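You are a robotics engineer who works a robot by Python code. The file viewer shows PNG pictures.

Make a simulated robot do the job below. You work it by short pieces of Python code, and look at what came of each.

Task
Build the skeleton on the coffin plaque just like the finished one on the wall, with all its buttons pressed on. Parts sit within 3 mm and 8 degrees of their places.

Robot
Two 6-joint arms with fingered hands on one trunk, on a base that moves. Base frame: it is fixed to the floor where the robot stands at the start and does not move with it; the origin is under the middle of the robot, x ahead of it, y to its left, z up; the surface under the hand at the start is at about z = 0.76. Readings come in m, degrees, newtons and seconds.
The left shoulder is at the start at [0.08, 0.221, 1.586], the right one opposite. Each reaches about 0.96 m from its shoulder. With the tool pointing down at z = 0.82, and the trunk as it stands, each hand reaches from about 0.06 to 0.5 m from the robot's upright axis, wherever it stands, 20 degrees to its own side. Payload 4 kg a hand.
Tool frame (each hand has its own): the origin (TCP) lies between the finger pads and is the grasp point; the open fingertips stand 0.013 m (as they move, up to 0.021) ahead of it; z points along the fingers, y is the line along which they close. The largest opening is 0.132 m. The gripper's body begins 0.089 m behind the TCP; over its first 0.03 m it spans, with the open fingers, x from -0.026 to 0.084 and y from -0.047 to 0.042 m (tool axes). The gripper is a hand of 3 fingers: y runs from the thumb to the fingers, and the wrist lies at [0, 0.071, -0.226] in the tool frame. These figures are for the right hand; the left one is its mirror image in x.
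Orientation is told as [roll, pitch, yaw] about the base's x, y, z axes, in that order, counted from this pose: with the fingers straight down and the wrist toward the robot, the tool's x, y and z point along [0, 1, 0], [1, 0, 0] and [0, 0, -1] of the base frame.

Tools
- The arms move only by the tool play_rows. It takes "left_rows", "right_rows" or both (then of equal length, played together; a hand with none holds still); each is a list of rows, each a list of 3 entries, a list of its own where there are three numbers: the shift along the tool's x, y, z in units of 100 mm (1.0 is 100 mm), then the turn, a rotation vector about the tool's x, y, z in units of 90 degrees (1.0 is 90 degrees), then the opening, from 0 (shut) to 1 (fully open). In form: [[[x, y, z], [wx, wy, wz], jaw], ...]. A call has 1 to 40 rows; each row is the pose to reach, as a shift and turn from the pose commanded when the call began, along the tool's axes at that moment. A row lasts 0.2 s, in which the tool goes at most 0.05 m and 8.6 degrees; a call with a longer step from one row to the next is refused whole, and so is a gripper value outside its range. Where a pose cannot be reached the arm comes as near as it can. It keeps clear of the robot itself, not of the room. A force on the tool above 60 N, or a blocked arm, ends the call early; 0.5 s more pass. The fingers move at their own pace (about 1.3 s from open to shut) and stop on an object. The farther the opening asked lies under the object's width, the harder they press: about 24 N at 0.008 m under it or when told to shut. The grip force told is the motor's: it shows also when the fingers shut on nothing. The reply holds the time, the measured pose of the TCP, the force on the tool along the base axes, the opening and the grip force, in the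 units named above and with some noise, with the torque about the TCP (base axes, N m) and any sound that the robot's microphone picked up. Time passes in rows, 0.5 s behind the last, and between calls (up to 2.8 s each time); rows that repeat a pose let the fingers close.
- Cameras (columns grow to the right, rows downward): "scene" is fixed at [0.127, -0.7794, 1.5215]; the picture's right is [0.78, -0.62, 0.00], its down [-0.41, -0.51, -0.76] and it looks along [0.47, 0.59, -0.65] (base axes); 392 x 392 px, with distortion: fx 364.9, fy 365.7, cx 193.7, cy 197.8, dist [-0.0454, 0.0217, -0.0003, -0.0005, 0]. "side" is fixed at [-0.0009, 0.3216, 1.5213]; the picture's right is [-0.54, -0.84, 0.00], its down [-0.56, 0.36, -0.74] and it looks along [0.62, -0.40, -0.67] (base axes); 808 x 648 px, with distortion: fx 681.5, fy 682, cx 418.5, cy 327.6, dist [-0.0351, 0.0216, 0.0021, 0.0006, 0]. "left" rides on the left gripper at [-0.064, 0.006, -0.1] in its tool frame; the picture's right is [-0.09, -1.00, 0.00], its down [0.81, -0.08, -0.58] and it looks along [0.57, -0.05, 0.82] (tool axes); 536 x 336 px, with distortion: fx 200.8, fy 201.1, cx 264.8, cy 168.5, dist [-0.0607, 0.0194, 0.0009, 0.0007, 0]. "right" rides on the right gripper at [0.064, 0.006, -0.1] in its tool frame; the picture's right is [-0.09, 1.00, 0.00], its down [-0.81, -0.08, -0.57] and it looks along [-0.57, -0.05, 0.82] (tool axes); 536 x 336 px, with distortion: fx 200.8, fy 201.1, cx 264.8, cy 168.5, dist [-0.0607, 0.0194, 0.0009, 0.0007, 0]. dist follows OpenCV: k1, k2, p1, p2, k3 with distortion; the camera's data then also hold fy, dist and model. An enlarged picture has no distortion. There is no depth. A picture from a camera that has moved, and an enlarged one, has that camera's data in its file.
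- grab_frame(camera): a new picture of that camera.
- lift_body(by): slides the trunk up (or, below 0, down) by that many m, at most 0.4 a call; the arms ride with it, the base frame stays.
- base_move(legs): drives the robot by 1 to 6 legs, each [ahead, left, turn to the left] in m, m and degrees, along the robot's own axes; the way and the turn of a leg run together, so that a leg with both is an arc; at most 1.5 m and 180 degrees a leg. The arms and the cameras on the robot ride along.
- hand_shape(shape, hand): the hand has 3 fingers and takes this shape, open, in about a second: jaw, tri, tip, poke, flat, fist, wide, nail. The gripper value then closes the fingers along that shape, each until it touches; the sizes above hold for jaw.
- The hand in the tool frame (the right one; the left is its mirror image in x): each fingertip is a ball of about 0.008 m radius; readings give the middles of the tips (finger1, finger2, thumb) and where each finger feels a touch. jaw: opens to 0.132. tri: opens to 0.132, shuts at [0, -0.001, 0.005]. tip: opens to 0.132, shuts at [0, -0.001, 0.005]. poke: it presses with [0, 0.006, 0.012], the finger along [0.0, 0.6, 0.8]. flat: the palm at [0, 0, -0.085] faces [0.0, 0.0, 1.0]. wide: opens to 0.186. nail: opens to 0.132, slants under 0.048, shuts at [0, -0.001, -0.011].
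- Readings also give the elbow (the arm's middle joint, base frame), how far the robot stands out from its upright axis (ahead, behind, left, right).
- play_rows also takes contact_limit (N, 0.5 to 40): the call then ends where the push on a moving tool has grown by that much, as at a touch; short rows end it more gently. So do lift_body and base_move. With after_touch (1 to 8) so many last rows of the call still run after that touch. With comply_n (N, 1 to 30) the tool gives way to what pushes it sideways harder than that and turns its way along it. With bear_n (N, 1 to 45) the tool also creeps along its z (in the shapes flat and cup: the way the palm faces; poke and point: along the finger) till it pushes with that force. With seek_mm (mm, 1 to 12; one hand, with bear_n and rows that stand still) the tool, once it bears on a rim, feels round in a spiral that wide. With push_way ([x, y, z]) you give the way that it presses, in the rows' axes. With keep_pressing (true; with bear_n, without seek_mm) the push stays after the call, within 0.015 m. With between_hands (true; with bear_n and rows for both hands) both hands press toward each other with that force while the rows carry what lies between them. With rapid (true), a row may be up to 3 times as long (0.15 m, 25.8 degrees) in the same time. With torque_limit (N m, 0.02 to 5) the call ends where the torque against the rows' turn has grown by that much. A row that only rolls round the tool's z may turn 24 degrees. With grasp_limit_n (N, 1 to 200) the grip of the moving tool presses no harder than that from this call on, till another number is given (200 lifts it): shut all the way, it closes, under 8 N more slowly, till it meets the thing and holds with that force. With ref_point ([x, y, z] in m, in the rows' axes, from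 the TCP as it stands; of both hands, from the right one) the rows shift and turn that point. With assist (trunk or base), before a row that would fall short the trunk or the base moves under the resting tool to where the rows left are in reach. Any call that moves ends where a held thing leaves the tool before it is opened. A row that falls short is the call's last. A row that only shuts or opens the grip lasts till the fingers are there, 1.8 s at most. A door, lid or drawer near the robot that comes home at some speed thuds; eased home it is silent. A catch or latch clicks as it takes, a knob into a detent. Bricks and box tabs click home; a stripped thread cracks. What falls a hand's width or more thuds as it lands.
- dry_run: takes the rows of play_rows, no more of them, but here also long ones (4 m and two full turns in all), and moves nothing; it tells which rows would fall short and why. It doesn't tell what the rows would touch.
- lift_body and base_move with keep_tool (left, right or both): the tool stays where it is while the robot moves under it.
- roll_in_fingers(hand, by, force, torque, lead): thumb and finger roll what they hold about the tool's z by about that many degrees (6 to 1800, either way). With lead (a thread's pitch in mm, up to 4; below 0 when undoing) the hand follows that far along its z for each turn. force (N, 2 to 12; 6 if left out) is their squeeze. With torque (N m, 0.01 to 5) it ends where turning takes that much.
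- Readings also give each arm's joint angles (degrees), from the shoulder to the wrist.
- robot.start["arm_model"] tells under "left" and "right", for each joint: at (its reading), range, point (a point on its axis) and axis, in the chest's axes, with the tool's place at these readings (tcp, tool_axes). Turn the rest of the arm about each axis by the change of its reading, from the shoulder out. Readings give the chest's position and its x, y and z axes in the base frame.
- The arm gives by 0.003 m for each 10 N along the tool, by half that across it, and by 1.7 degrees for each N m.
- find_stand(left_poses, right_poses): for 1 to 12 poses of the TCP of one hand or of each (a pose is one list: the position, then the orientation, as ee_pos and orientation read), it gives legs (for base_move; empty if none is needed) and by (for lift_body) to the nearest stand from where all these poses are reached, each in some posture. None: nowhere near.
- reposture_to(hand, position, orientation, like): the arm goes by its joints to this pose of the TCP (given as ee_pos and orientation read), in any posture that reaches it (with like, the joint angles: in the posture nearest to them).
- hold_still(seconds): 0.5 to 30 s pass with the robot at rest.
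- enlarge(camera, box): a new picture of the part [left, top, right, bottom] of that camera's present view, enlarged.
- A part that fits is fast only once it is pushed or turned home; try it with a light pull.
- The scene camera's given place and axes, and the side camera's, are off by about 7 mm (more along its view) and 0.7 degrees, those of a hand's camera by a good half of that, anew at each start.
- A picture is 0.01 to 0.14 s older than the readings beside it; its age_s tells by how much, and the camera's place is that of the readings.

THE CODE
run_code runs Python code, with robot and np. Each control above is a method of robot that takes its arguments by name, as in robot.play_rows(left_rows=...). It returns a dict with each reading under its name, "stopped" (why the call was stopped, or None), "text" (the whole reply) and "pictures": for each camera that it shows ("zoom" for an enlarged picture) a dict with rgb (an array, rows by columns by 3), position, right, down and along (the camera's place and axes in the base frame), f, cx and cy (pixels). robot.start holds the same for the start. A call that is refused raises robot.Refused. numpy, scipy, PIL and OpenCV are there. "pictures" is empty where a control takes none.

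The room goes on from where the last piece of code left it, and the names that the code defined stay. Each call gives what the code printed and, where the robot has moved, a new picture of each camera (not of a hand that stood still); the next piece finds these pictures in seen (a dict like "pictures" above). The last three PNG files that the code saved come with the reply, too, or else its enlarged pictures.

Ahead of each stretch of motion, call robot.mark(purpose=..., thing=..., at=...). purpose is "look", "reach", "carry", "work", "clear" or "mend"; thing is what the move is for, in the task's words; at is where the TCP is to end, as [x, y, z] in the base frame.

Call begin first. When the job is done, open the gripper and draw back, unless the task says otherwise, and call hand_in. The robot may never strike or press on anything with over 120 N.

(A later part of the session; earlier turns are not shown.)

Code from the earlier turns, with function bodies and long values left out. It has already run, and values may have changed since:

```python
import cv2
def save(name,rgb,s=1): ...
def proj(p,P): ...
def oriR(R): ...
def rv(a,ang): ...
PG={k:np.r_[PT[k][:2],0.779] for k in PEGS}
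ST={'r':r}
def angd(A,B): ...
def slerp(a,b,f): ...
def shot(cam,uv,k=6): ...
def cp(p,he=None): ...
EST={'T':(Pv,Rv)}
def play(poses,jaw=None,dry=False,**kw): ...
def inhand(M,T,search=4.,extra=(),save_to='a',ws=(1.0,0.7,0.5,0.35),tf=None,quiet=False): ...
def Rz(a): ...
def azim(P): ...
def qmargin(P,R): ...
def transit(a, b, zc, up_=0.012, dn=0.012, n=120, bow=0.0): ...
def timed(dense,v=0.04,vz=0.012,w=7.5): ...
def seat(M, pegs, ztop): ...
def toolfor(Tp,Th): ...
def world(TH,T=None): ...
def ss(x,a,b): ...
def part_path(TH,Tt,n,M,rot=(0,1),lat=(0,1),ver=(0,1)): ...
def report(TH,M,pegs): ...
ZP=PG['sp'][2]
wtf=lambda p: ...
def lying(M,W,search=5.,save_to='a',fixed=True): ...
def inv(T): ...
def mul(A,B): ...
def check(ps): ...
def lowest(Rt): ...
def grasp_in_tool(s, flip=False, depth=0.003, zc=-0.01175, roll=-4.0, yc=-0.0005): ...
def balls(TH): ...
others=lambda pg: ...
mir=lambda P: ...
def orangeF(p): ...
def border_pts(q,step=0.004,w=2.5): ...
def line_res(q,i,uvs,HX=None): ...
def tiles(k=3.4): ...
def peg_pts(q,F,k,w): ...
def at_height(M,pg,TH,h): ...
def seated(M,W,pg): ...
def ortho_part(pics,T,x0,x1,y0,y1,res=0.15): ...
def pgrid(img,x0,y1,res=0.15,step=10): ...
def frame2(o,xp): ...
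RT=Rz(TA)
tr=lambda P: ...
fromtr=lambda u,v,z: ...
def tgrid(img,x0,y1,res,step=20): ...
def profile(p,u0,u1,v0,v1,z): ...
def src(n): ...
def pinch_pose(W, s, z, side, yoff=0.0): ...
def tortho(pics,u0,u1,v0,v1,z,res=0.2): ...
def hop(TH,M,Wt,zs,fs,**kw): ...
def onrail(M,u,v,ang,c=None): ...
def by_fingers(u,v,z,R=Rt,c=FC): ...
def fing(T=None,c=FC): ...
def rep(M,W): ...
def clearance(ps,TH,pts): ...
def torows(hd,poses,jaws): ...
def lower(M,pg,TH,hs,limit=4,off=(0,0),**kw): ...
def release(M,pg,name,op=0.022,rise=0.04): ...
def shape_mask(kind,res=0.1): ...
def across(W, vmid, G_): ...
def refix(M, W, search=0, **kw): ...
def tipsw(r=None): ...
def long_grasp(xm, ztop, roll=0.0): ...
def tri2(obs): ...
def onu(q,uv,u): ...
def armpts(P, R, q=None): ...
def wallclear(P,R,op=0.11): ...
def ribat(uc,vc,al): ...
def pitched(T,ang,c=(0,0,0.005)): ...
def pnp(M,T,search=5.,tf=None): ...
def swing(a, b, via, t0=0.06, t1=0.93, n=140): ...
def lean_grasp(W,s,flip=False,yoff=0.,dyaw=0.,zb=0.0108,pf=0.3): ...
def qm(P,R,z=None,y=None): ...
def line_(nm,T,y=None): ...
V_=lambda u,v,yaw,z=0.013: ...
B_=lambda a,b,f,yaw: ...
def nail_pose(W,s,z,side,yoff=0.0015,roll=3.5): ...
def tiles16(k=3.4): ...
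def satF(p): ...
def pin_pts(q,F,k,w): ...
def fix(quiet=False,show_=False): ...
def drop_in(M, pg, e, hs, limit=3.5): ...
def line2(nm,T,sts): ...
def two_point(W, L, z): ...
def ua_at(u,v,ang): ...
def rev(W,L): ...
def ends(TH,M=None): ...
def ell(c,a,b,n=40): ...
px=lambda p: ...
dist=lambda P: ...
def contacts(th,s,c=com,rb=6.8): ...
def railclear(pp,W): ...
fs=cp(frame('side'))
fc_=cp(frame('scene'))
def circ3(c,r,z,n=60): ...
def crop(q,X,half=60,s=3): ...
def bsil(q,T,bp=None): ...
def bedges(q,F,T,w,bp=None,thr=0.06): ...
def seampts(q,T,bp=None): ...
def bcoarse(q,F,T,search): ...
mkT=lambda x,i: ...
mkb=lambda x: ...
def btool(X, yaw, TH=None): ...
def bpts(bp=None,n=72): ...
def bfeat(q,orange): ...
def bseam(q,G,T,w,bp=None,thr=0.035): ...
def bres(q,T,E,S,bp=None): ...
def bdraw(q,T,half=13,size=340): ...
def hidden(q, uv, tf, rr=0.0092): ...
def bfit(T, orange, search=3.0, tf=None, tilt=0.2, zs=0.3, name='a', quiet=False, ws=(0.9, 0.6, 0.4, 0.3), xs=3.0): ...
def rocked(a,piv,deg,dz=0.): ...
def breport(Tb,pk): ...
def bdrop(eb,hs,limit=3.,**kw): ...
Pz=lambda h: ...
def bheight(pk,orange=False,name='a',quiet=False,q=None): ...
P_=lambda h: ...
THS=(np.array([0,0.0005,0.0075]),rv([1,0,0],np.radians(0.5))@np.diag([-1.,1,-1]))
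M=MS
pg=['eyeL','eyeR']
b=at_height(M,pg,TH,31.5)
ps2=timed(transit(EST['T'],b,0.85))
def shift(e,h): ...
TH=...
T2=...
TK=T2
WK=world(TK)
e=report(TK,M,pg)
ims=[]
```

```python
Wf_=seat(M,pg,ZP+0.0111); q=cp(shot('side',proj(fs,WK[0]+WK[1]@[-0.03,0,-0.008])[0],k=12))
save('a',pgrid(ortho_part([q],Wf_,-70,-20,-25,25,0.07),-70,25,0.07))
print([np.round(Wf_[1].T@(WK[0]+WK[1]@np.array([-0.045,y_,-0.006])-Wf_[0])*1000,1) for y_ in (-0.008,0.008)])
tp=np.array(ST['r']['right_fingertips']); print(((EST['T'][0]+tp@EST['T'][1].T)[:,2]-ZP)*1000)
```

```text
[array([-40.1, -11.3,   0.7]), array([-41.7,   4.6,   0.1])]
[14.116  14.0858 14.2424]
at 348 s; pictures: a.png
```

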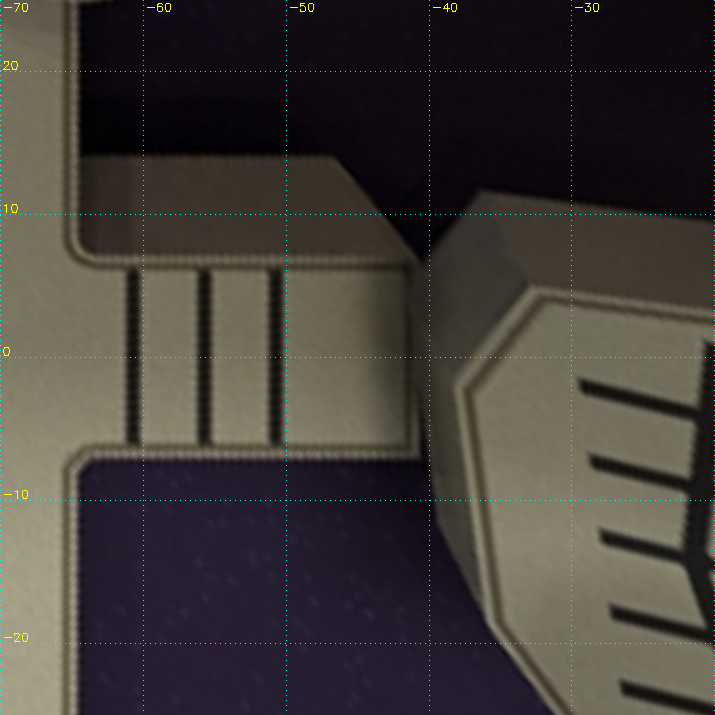

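```python
def align(TK,off=(0,0),dz=0.):
    a=EST['T']; W=world(TK); Hs=np.array([W[0]+W[1]@(h_-[0,0,.006]) for h_ in M['holes']]); Ps=np.array([PG[k] for k in pg]); c=Hs.mean(0)
    d0,d1=Hs[0]-Hs[1],Ps[0]-Ps[1]; ang=np.degrees(np.arctan2(d1[1],d1[0])-np.arctan2(d0[1],d0[0])); Rr=Rz(ang); t=np.r_[Ps.mean(0)[:2],c[2]+dz/1000]+RT@np.r_[off,0]/1000
    print('turn',round(ang,2),'shift',np.round((t-c)*1000,2)); return t+Rr@(a[0]-c),Rr@a[1]
a=EST['T']; b=align(TK,(-0.7,0),1.2)
robot.mark(purpose='mend',thing='skull',at=b[0].tolist())
play([slerp((a[0]+[0,0,0.0008],a[1]),b,0.2),slerp((a[0]+[0,0,0.0012],a[1]),b,0.65),b])
T=fix(); TK=inhand(M,pnp(M,TK,search=3.),search=0,ws=(1.5,1,0.6,0.35)); WK=world(TK); e=report(TK,M,pg)
print([np.round(Wf_[1].T@(WK[0]+WK[1]@np.array([-0.045,y_,-0.006])-Wf_[0])*1000,1) for y_ in (-0.008,0.008)])
tp=np.array(ST['r']['right_fingertips']); print(((EST['T'][0]+tp@EST['T'][1].T)[:,2]-ZP)*1000)
```

```text
turn -5.79 shift [-1.41 -1.77  1.2 ]
t 349.3 stop None pos [0.8673, -0.4471, 0.7985] ori [-1.2, -0.4, 91.1] F [-0.6, -0.7, -0.6] open 0.0307 grip 0.0 chest 1.4206
   > right_touch: [[0.0106, 0.0336, -0.0147], -, [0.0002, -0.0219, -0.0074]]
   > right joints allow a turn about the tool's z of: [20.0, -80.0]
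fix: lines [0, 4, 5] pegs ['shR'] parts ['faL', 'faR', 'uaL'] med 0.17 sd [0.08 0.09 0.04] pose [ 0.8657 -0.4456  0.7991] [-1.23 -0.43 91.17] vs est [-0.11 -1.29  0.87]
fit n 465 inl 0.75 med 0.58 sd mm [0.01 0.01 0.02] deg [0.05 0.03 0.03]
centre [  4.72   4.28 -18.15] up (deg) [ 30.91 -11.8 ] axis 170.23
underside holes vs pegs [[-3.54, 2.46, 35.74], [-0.24, 3.2, 33.1]] tilt [-31.66 -12.79]
[array([-36.9,  -6.8,  -3.9]), array([-38.8,   9.1,  -2.4])]
[15.2188 16.3095 16.0987]
at 349 s; pictures: scene, right, side, a.png
```

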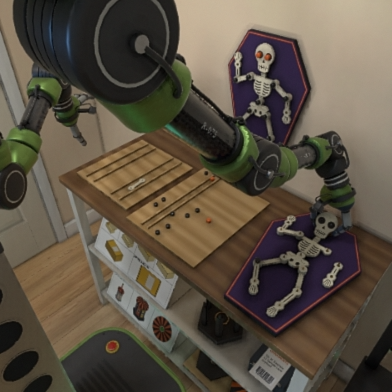

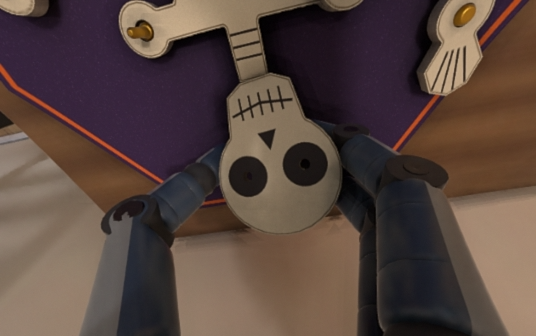

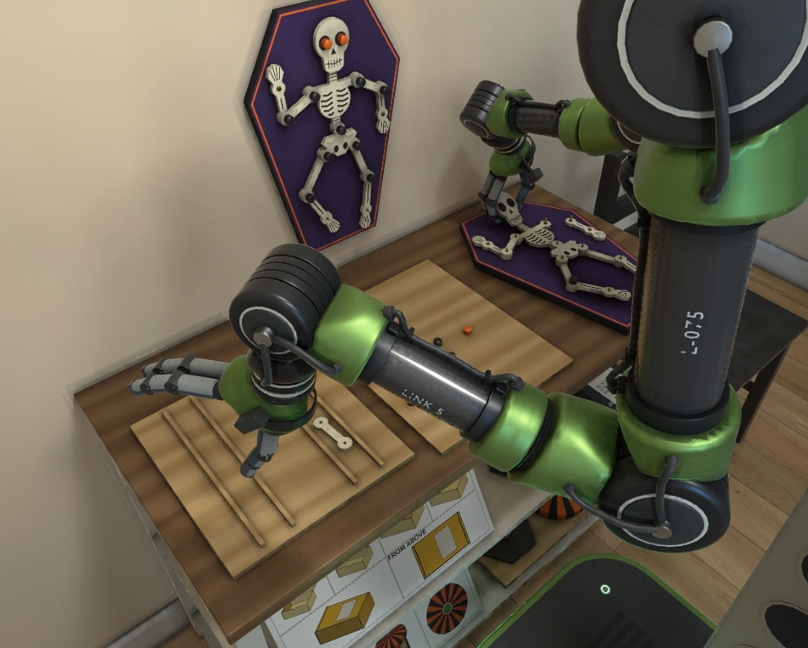

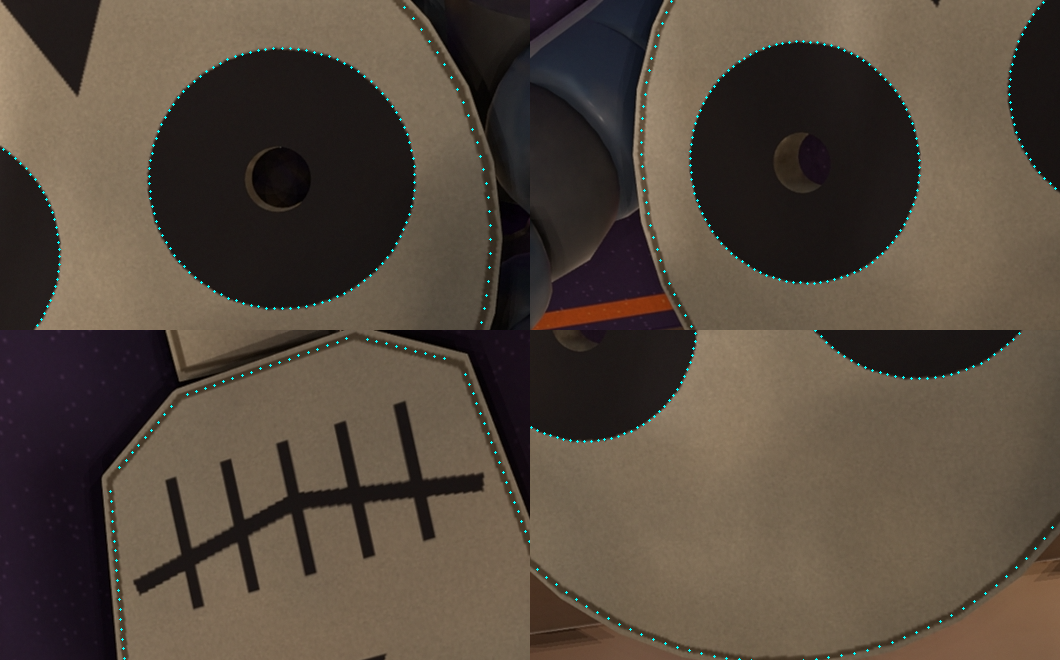

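```python
a=EST['T']; robot.mark(purpose='mend',thing='skull',at=a[0].tolist())
js=[0.035,0.04,0.045,0.05,0.056,0.063,0.068]
play([(a[0]+[0,0,-0.0002*i],a[1]) for i in range(1,len(js)+1)],jaw=js,grasp_limit_n=200)
T=fix()
def skfind(T0):
    T1=pnp(M,T0,search=10.); T2=inhand(M,T1,search=0,ws=(3,2,1.2,0.7,0.35),save_to=None,quiet=True); return inhand(M,T2,search=0,ws=(1.5,1.0,0.7,0.35))
T0=(np.array([0.001,0.002,-0.009]),rv([0,1,0],np.radians(-24))@rv([0,0,1],np.radians(-5))@THS[1])
TK=skfind(T0); WK=world(TK); e=report(TK,M,pg); balls(TK)
def skrep():
    for k in pg: print(k,'pin tip in part',np.round(WK[1].T@(PG[k]+[0,0,0.0234]-WK[0])*1000,2))
    print('chin',[np.round(Wf_[1].T@(WK[0]+WK[1]@np.array([-0.045,y_,-0.006])-Wf_[0])*1000+[0,0,11.1],1) for y_ in (-0.008,0.008)])
    ims=[]
    for q0,cam in ((fs,'side'),(fc_,'scene')):
        q=cp(shot(cam,proj(q0,WK[0]+WK[1]@[-0.008,0,-0.008])[0],k=9 if cam=='side' else 7)); ims.append(cv2.resize(q['rgb'],None,fx=560/q['rgb'].shape[0],fy=560/q['rgb'].shape[0],interpolation=cv2.INTER_CUBIC)[:560])
    save('b',np.hstack(ims))
skrep()
```

```text
t 352.6 stop None pos [0.8696, -0.446, 0.7975] ori [-1.1, -0.4, 91.2] F [-0.5, 0.6, -0.4] open 0.0672 grip 0.0 chest 1.4206
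   > right joints allow a turn about the tool's z of: [10.0, -80.0]
fix: lines [0, 4, 5] pegs ['shR'] parts ['faL', 'faR'] med 0.19 sd [0.09 0.12 0.04] pose [ 0.8667 -0.4444  0.7973] [-1.24 -0.43 91.21] vs est [ 0.98  1.18 -0.45]
fit n 484 inl 0.77 med 0.63 sd mm [0.01 0.01 0.02] deg [0.06 0.05 0.04]
centre [  3.79   3.58 -10.31] up (deg) [29.89 -3.14] axis 172.34
underside holes vs pegs [[-0.04, 2.48, 24.41], [0.27, 2.48, 24.64]] tilt [-30.87  -4.15]
balls in part [[-11.2, 38.1, -10.2], [9.8, 35.5, -23.9], [-9.9, -46.4, -11.3]]
eyeL pin tip in part [-0.84 11.55 -6.69]
eyeR pin tip in part [ -1.21 -16.4   -6.71]
chin [array([-37.2,  -6.2,   0.2]), array([-37.4,   9.8,   0. ])]
at 353 s; pictures: scene, right, side, a.png, b.png
```

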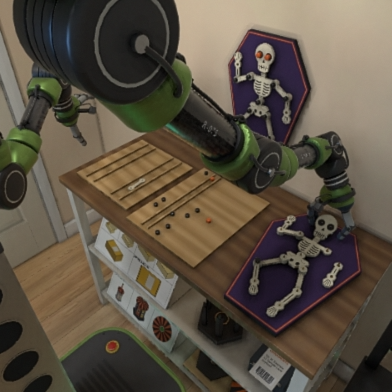

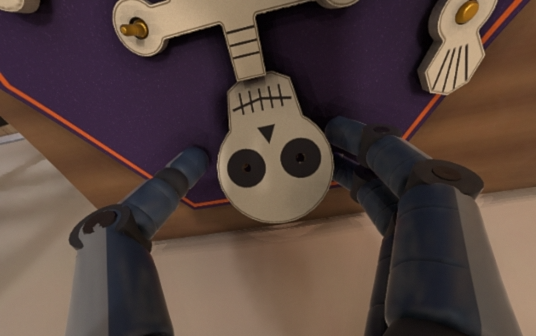

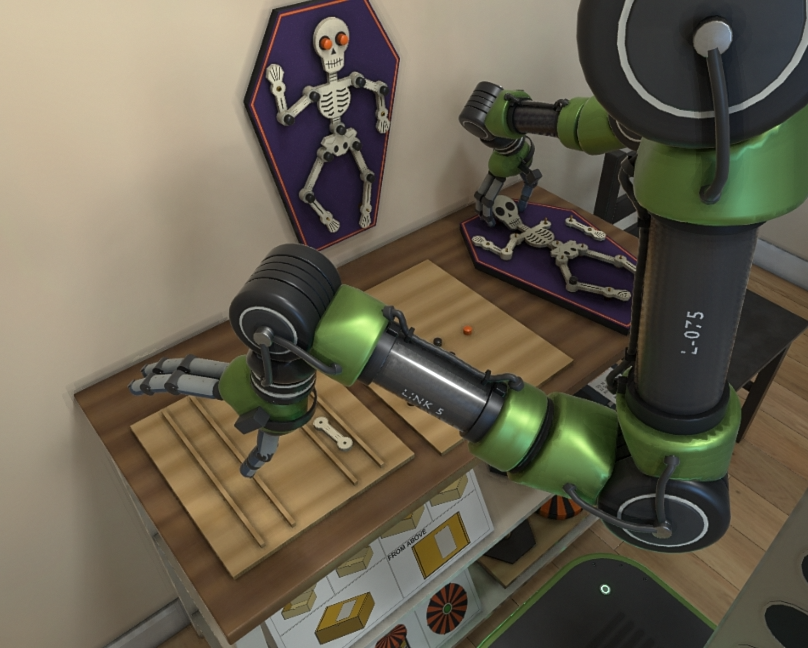

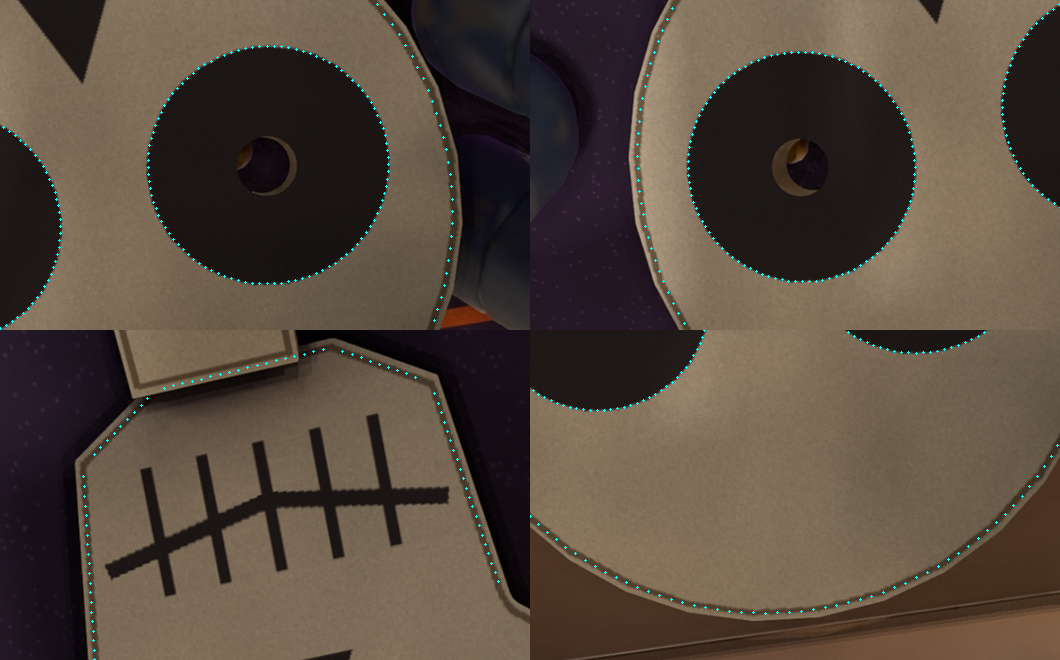

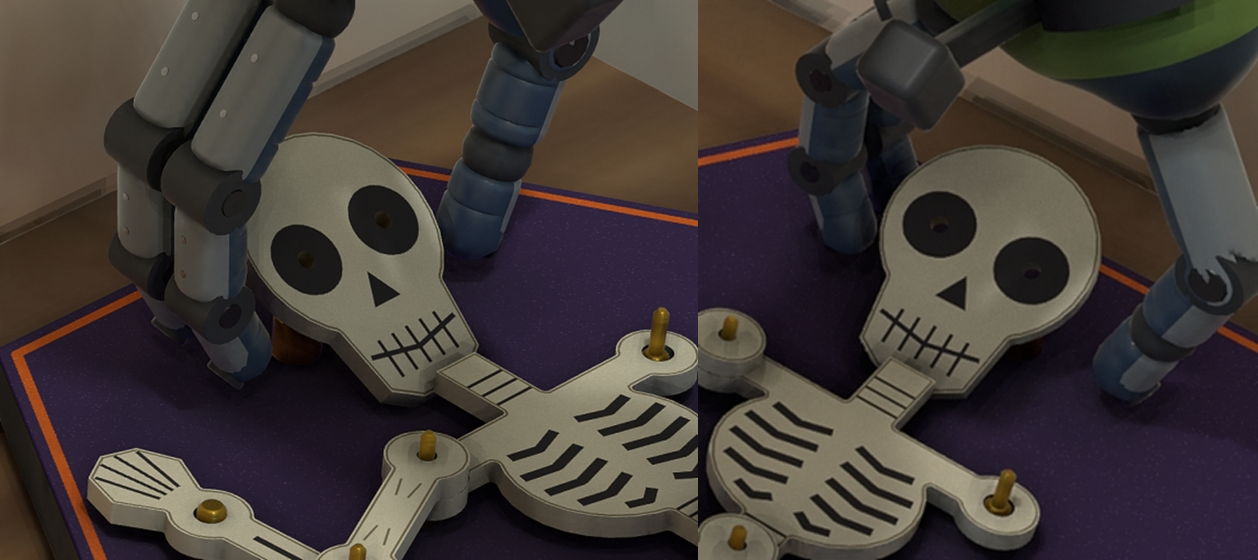

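```python
THD=(np.array([0.0005,0.0005,0.002]),THS[1]); G=toolfor(WK,THD); a=EST['T']; print(G[0],oriR(G[1]),qmargin(*G),angd(a[1],G[1]))
lat=a[1][:,1]*((G[0]-a[0])@a[1][:,1]); a1=(a[0]+lat,a[1])
ps=[slerp(a1,G,f) for f in (0.06,0.25,0.47,0.69,0.89,1.0)]; check(ps); print([float(wallclear(*p_,0.072)) for p_ in ps])
tp=np.array([[.012,.044,.005],[-.012,.044,.005],[0,-.045,.004]])
for p_ in ps: print(np.round((inv(WK)[0]+(p_[0]+tp@p_[1].T)@inv(WK)[1].T)*1000).tolist(), np.round(((p_[0]+tp@p_[1].T)[:,2]-ZP)*1000))
robot.mark(purpose='mend',thing='skull',at=G[0].tolist())
if min(qmargin(*p_) for p_ in ps)>5:
    play(ps,jaw=[0.072]*len(ps)); T=fix()
    TK=inhand(M,pnp(M,mul(inv(EST['T']),WK),search=4.),search=0,ws=(1.5,1,0.6,0.35)); balls(TK); WK=world(TK); e=report(TK,M,pg)
```

```text
[ 0.862  -0.4416  0.8095] [-32.9212   0.0581  98.6629] 54.79044699748925 32.50111458364056
rows 6 margin 22.8 end 54.8 max tilt 32.9 | every row is in reach
[75.9, 87.2, 93.2, 96.8, 99.9, 100.3]
[[-10.0, 44.0, -11.0], [10.0, 41.0, -22.0], [-9.0, -46.0, -11.0]] [15. 16. 16.]
[[-11.0, 44.0, -9.0], [11.0, 42.0, -18.0], [-7.0, -46.0, -10.0]] [16. 20. 18.]
[[-11.0, 44.0, -7.0], [12.0, 42.0, -14.0], [-5.0, -46.0, -8.0]] [17. 24. 21.]
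[[-11.0, 44.0, -5.0], [12.0, 43.0, -9.0], [-3.0, -46.0, -6.0]] [19. 28. 24.]
[[-11.0, 44.0, -3.0], [12.0, 43.0, -5.0], [-1.0, -46.0, -4.0]] [20. 32. 27.]
[[-11.0, 44.0, -3.0], [13.0, 44.0, -3.0], [0.0, -45.0, -2.0]] [21. 34. 28.]
t 354.5 stop None pos [0.8645, -0.4416, 0.8085] ori [-33.2, -0.1, 98.5] F [0.1, -0.2, 0.0] open 0.0709 grip 0.0 chest 1.4198
   > right joints allow a turn about the tool's z of: [270.0, -60.0]
fix: lines [0, 4] pegs ['shL', 'shR'] parts [] med 0.34 sd [0.03 0.06 0.05] pose [ 0.862  -0.4412  0.8096] [-33.12  -0.    98.41] vs est [-0.04  0.37  0.11]
fit n 593 inl 0.87 med 0.49 sd mm [0.01 0.   0.02] deg [0.03 0.04 0.02]
centre [0.55 0.18 2.11] up (deg) [-0.43  0.44] axis 179.83
balls in part [[-11.7, 42.7, -2.0], [12.2, 43.9, -2.5], [1.0, -45.0, -2.4]]
underside holes vs pegs [[-0.0, 2.54, 24.39], [0.27, 2.53, 24.6]] tilt [-30.68  -4.1 ]
at 354 s; pictures: scene, right, side, a.png
```

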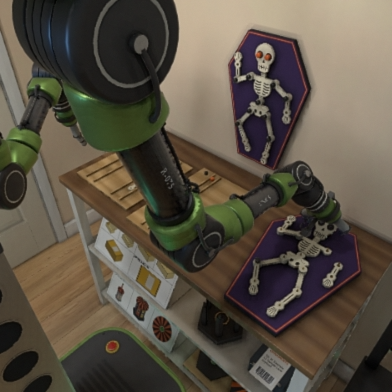

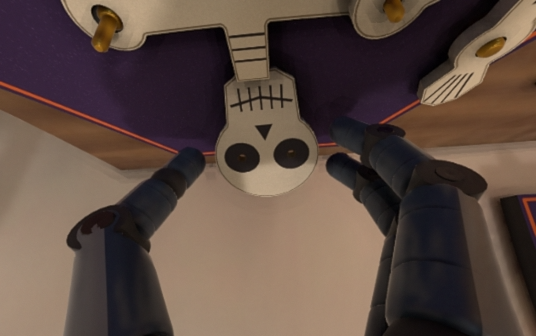

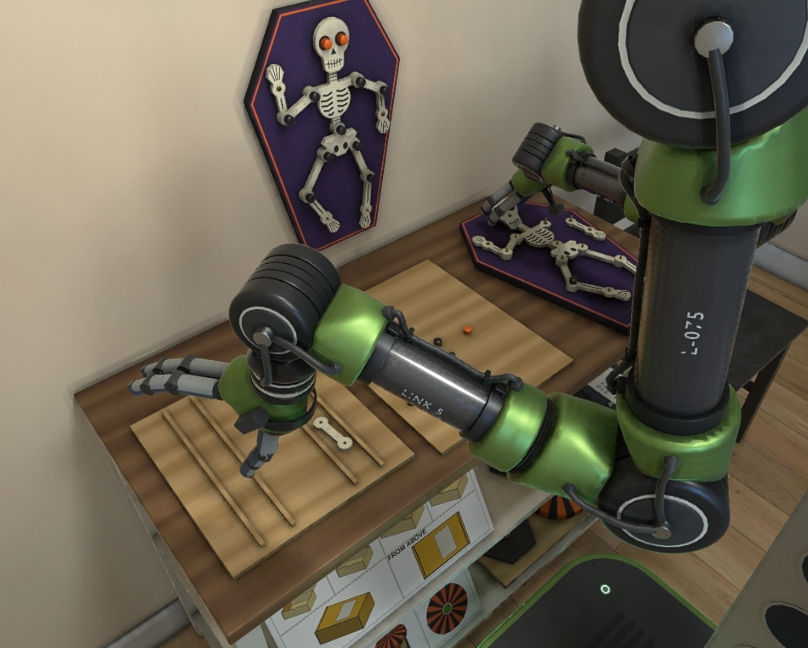

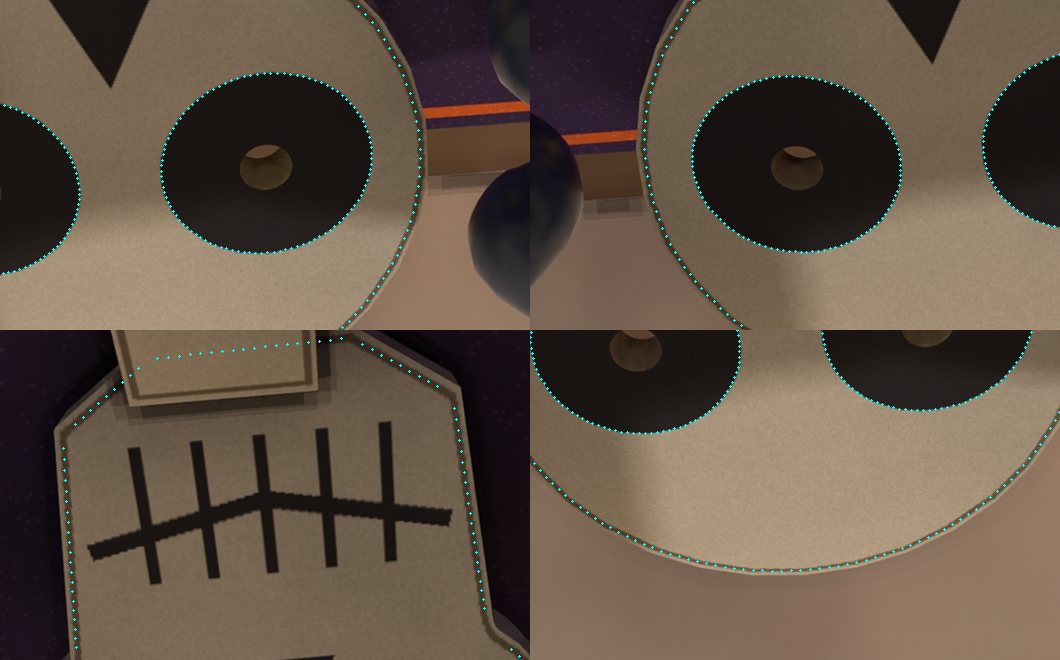

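```python
a=EST['T']; play([a]*3,jaw=[0.061,0,0],grasp_limit_n=3.)
TH=inhand(M,pnp(M,TK,search=3.),search=0,ws=(1.5,1,0.6,0.35)); balls(TH); e=report(TH,M,pg)
```

```text
t 356.0 stop None pos [0.8643, -0.4418, 0.8083] ori [-33.0, -0.2, 98.5] F [-0.6, 0.2, -0.8] open 0.0549 grip 3.0 chest 1.4198
   > left_mean force: [-0.11, -0.05, 0.19]
   > right_mean force: [0.07, -0.14, -0.03]
   > right_touch: [[0.0096, 0.0283, 0.0041], [-0.0099, 0.029, 0.0051], [-0.0011, -0.0278, 0.0039]]
   > right joints allow a turn about the tool's z of: [270.0, -60.0]
fit n 585 inl 0.87 med 0.5 sd mm [0.01 0.   0.02] deg [0.03 0.04 0.02]
centre [0.22 0.56 1.72] up (deg) [0.13 0.38] axis 179.54
balls in part [[-11.1, 34.8, -3.2], [12.5, 34.2, -3.3], [-0.3, -35.6, -2.7]]
underside holes vs pegs [[-0.01, 2.93, 24.91], [0.39, 2.94, 25.18]] tilt [-31.13  -4.22]
at 356 s; pictures: scene, right, side, a.png
```

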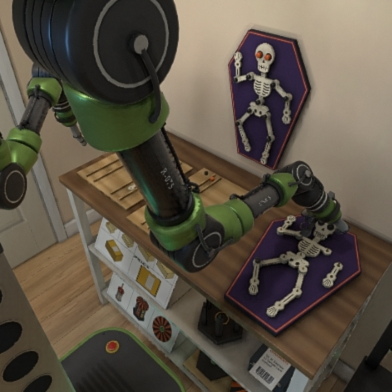

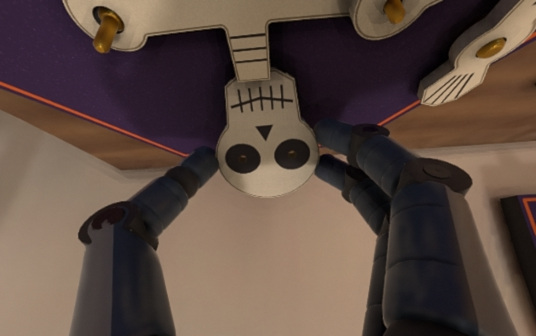

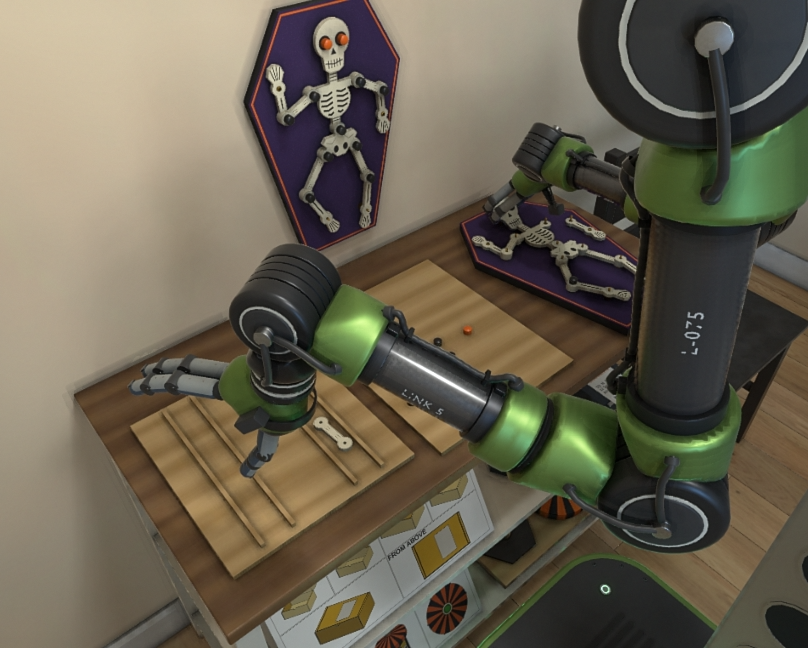

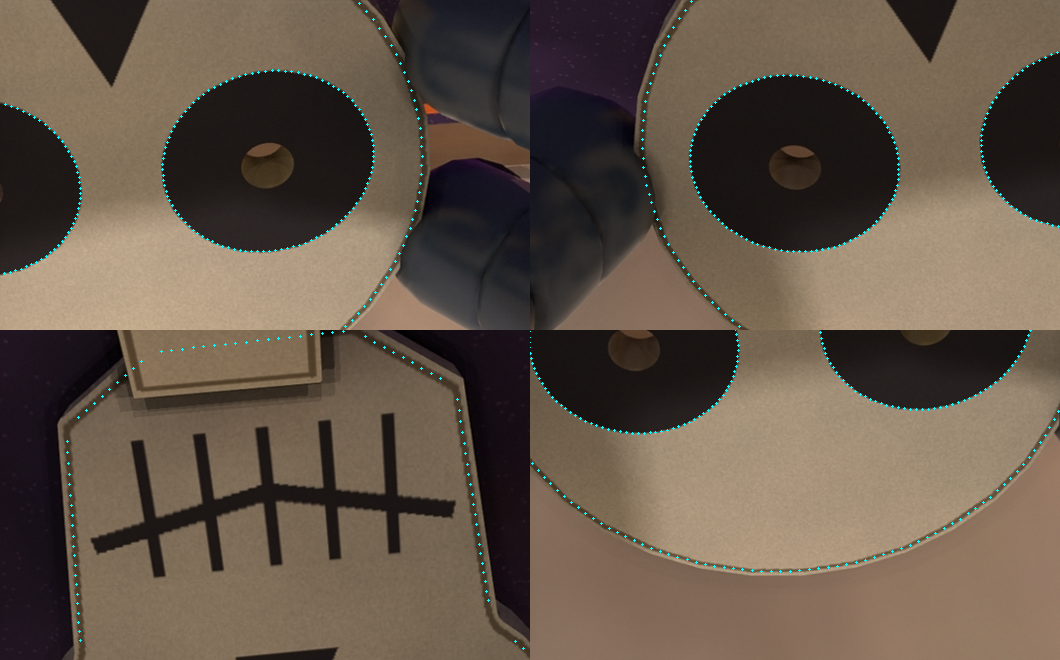

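```python
W0=world(TH); W1=seat(M,pg,ZP+0.006); c=np.array([0,0,-0.006]); c0=W0[0]+W0[1]@c; c1=W1[0]+W1[1]@c; ps=[]
for fw,h,f in ((3.5,28,0),(7,32,0.06),(7.5,33,0.28),(6,33,0.51),(3.5,33,0.74),(1,33,0.93),(0,32,1),(0,29.5,1),(0,27.5,1)):
    R=slerp(W0,W1,f)[1]; C=np.r_[(c0+(c1-c0)*f)[:2],ZP+h/1000]+RT@[fw/1000,0,0]; ps.append(toolfor((C-R@c,R),TH))
check(ps); robot.mark(purpose='mend',thing='skull',at=at_height(M,pg,TH,13)[0].tolist())
play(ps); T=fix(); TH=inhand(M,TH,search=0,save_to=None); balls(TH); e=report(TH,M,pg)
```

```text
rows 9 margin 26.9 end 26.9 max tilt 33.1 | every row is in reach
t 358.2 stop None pos [0.8671, -0.446, 0.8145] ori [0.2, -0.2, 97.6] F [-0.1, 0.4, -0.3] open 0.0535 grip 3.4 chest 1.4198
   > right_touch: [[0.0096, 0.0275, 0.005], [-0.0091, 0.0289, 0.0051], [-0.0007, -0.028, 0.0042]]
   > right joints allow a turn about the tool's z of: [30.0, -70.0]
fix: lines [0, 1, 4, 5] pegs ['shR'] parts ['faL', 'rib', 'uaL'] med 0.21 sd [0.08 0.11 0.03] pose [ 0.8643 -0.4448  0.8146] [ 0.12 -0.21 97.57] vs est [-1.74 -1.23  1.42]
fit n 597 inl 0.86 med 0.49 sd mm [0.01 0.   0.02] deg [0.03 0.04 0.02]
centre [0.22 0.56 2.16] up (deg) [0.84 0.15] axis 179.5
balls in part [[-11.1, 34.7, -2.8], [12.5, 34.1, -3.1], [-0.3, -35.7, -2.1]]
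underside holes vs pegs [[-1.75, -1.21, 28.47], [-1.6, -1.23, 28.43]] tilt [-0.7  -0.16]
at 358 s; pictures: scene, right, side, 2592_zoom.png, 2593_zoom.png, 2594_zoom.png
```

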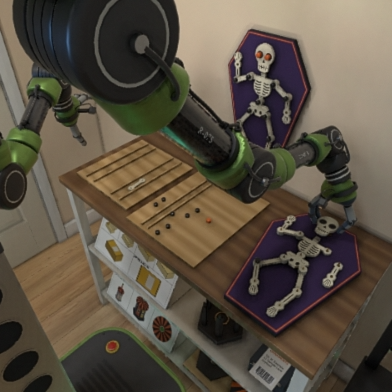

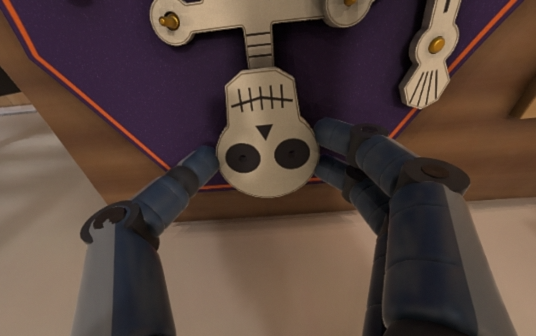

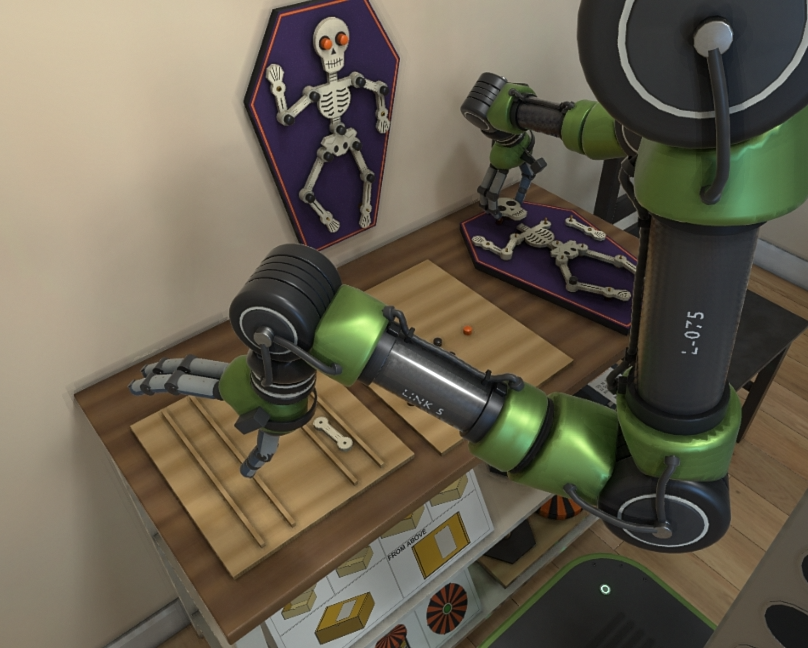

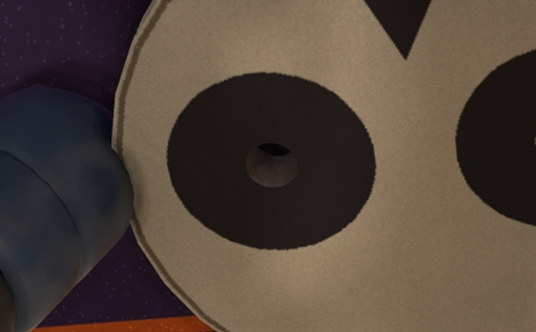

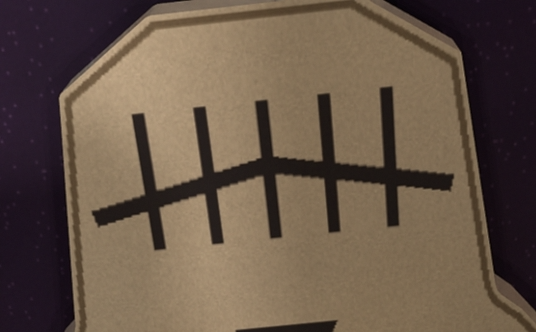

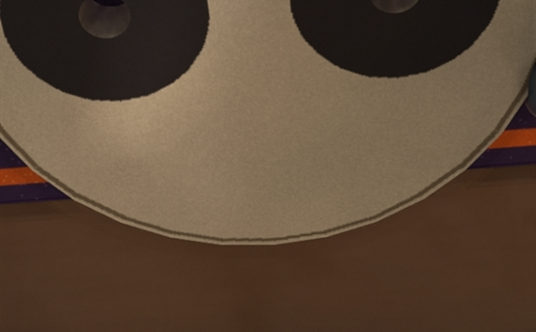

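```python
shift(e,25.5); T=fix(); TH=inhand(M,TH,search=0,save_to=None,quiet=True); e=report(TH,M,pg)
if np.linalg.norm(e[:,:2],axis=1).max()<1.4:
    a=EST['T']; d=np.r_[-0.5*e[:,:2].mean(0),21.5-e[:,2].mean()]/1000
    play([(a[0]+d*[1,1,0.3],a[1]),(a[0]+d*[1,1,0.65],a[1]),(a[0]+d,a[1])],contact_limit=2.5); T=fix(); TH=inhand(M,pnp(M,TH,search=3.),search=0,ws=(1.5,1,0.6,0.35)); balls(TH); e=report(TH,M,pg)
```

```text
t 359.0 stop None pos [0.8694, -0.4445, 0.8109] ori [0.2, -0.2, 97.5] F [0.2, 0.8, -1.0] open 0.0535 grip 3.1 chest 1.4201
   > right_touch: [[0.0092, 0.0276, 0.0051], [-0.0103, 0.0292, 0.005], [-0.0016, -0.0277, 0.0038]]
   > right joints allow a turn about the tool's z of: [20.0, -70.0]
fix: lines [0, 1, 4, 5] pegs ['shR'] parts ['faL', 'rib', 'uaL'] med 0.24 sd [0.08 0.09 0.03] pose [ 0.8665 -0.4435  0.8104] [ 0.09 -0.23 97.55] vs est [ 0.53  0.13 -1.22]
underside holes vs pegs [[0.46, 0.14, 24.3], [0.61, 0.12, 24.26]] tilt [-0.75 -0.17]
t 359.9 stop None pos [0.8687, -0.4449, 0.8074] ori [0.1, -0.2, 97.6] F [-0.6, -1.0, -0.1] open 0.0535 grip 3.0 chest 1.4201
   > right_touch: [[0.0102, 0.0281, 0.0054], [-0.01, 0.0289, 0.0048], [-0.0012, -0.0275, 0.0045]]
   > right joints allow a turn about the tool's z of: [20.0, -70.0]
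fix: lines [0, 4, 5] pegs ['shR'] parts ['faL', 'rib', 'uaL'] med 0.25 sd [0.08 0.09 0.04] pose [ 0.8665 -0.4438  0.8075] [ 0.03 -0.24 97.58] vs est [ 0.26 -0.31 -0.17]
fit n 601 inl 0.87 med 0.48 sd mm [0.01 0.   0.02] deg [0.03 0.04 0.02]
centre [0.37 0.6  2.09] up (deg) [0.1  0.18] axis 179.69
balls in part [[-11.1, 34.7, -3.0], [12.5, 34.1, -3.0], [-0.0, -35.7, -2.2]]
underside holes vs pegs [[0.27, -0.21, 21.42], [0.33, -0.24, 21.38]] tilt [-0.05 -0.07]
at 360 s; pictures: scene, right, side, a.png
```

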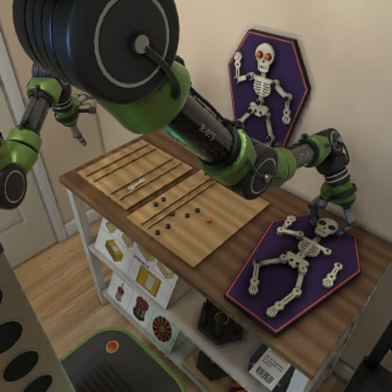

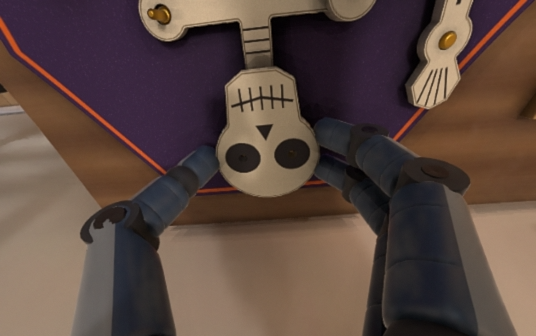

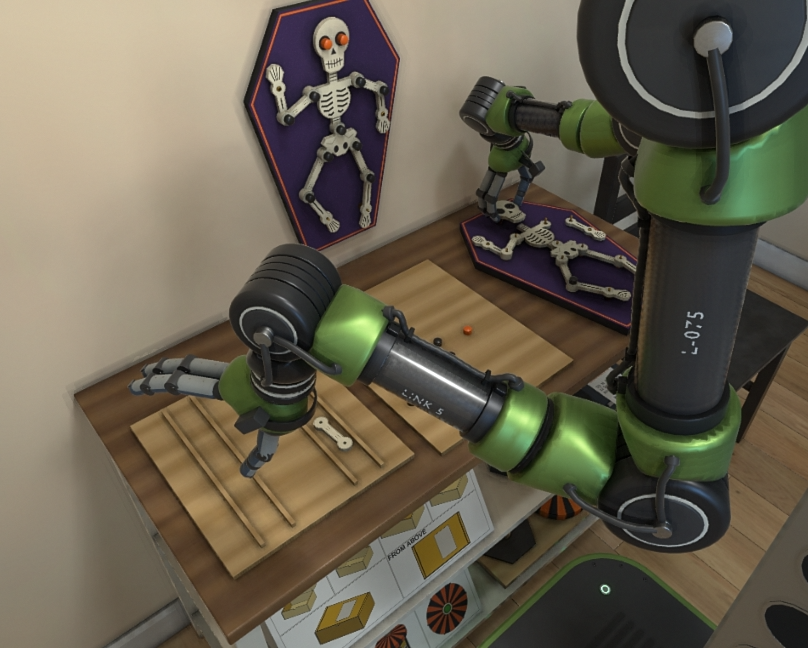

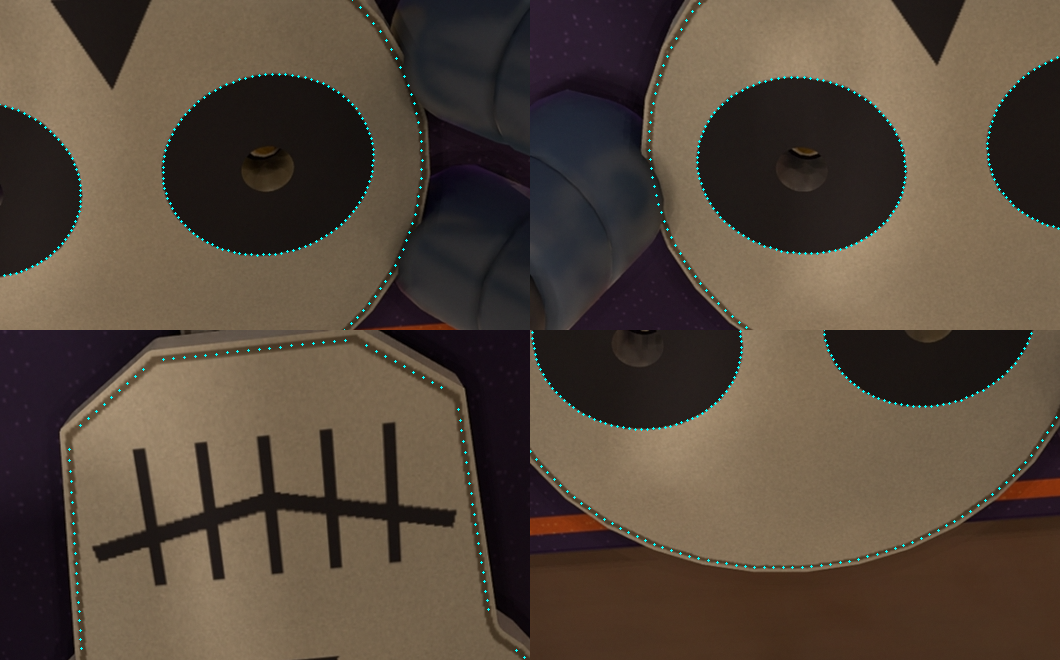

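```python
drop_in(M,pg,e*[0.5,0.5,1],[18.5,16,13.5,11.8],limit=2.5); T=fix(); TH=inhand(M,pnp(M,TH,search=3.),search=0,ws=(1.5,1,0.6,0.35)); balls(TH); e=report(TH,M,pg)
```

```text
t 361.7 stop stopped in row 5 (right hand): the force on the tool changed by as much as was asked; the commanded pose now lies on the row's line, as far along as the tool got pos [0.8689, -0.4442, 0.7977] ori [0.2, -0.2, 97.5] F [-1.2, -1.2, 0.1] open 0.0535 grip 2.8 chest 1.4201
   > right_touch: [[0.0102, 0.0277, 0.0049], [-0.0101, 0.0293, 0.0049], [-0.0002, -0.0289, 0.0048]]
   > right joints allow a turn about the tool's z of: [10.0, -70.0]
   > stopped in row 5 (right hand): the force on the tool changed by as much as was asked; the commanded pose now lies on the row's line, as far along as the tool got
fix: lines [0, 4, 5] pegs ['shR'] parts ['faL', 'uaL'] med 0.28 sd [0.07 0.08 0.03] pose [ 0.8667 -0.4429  0.7982] [ 0.03 -0.23 97.56] vs est [0.02 0.2  0.46]
fit n 596 inl 0.87 med 0.5 sd mm [0.01 0.   0.02] deg [0.03 0.04 0.02]
centre [0.64 0.47 2.06] up (deg) [0.05 0.2 ] axis 179.77
balls in part [[-10.8, 34.8, -3.0], [12.8, 34.3, -3.0], [0.3, -35.6, -2.3]]
underside holes vs pegs [[0.25, 0.52, 12.2], [0.27, 0.48, 12.18]] tilt [-0.01 -0.03]
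at 362 s; pictures: scene, right, side, a.png
```

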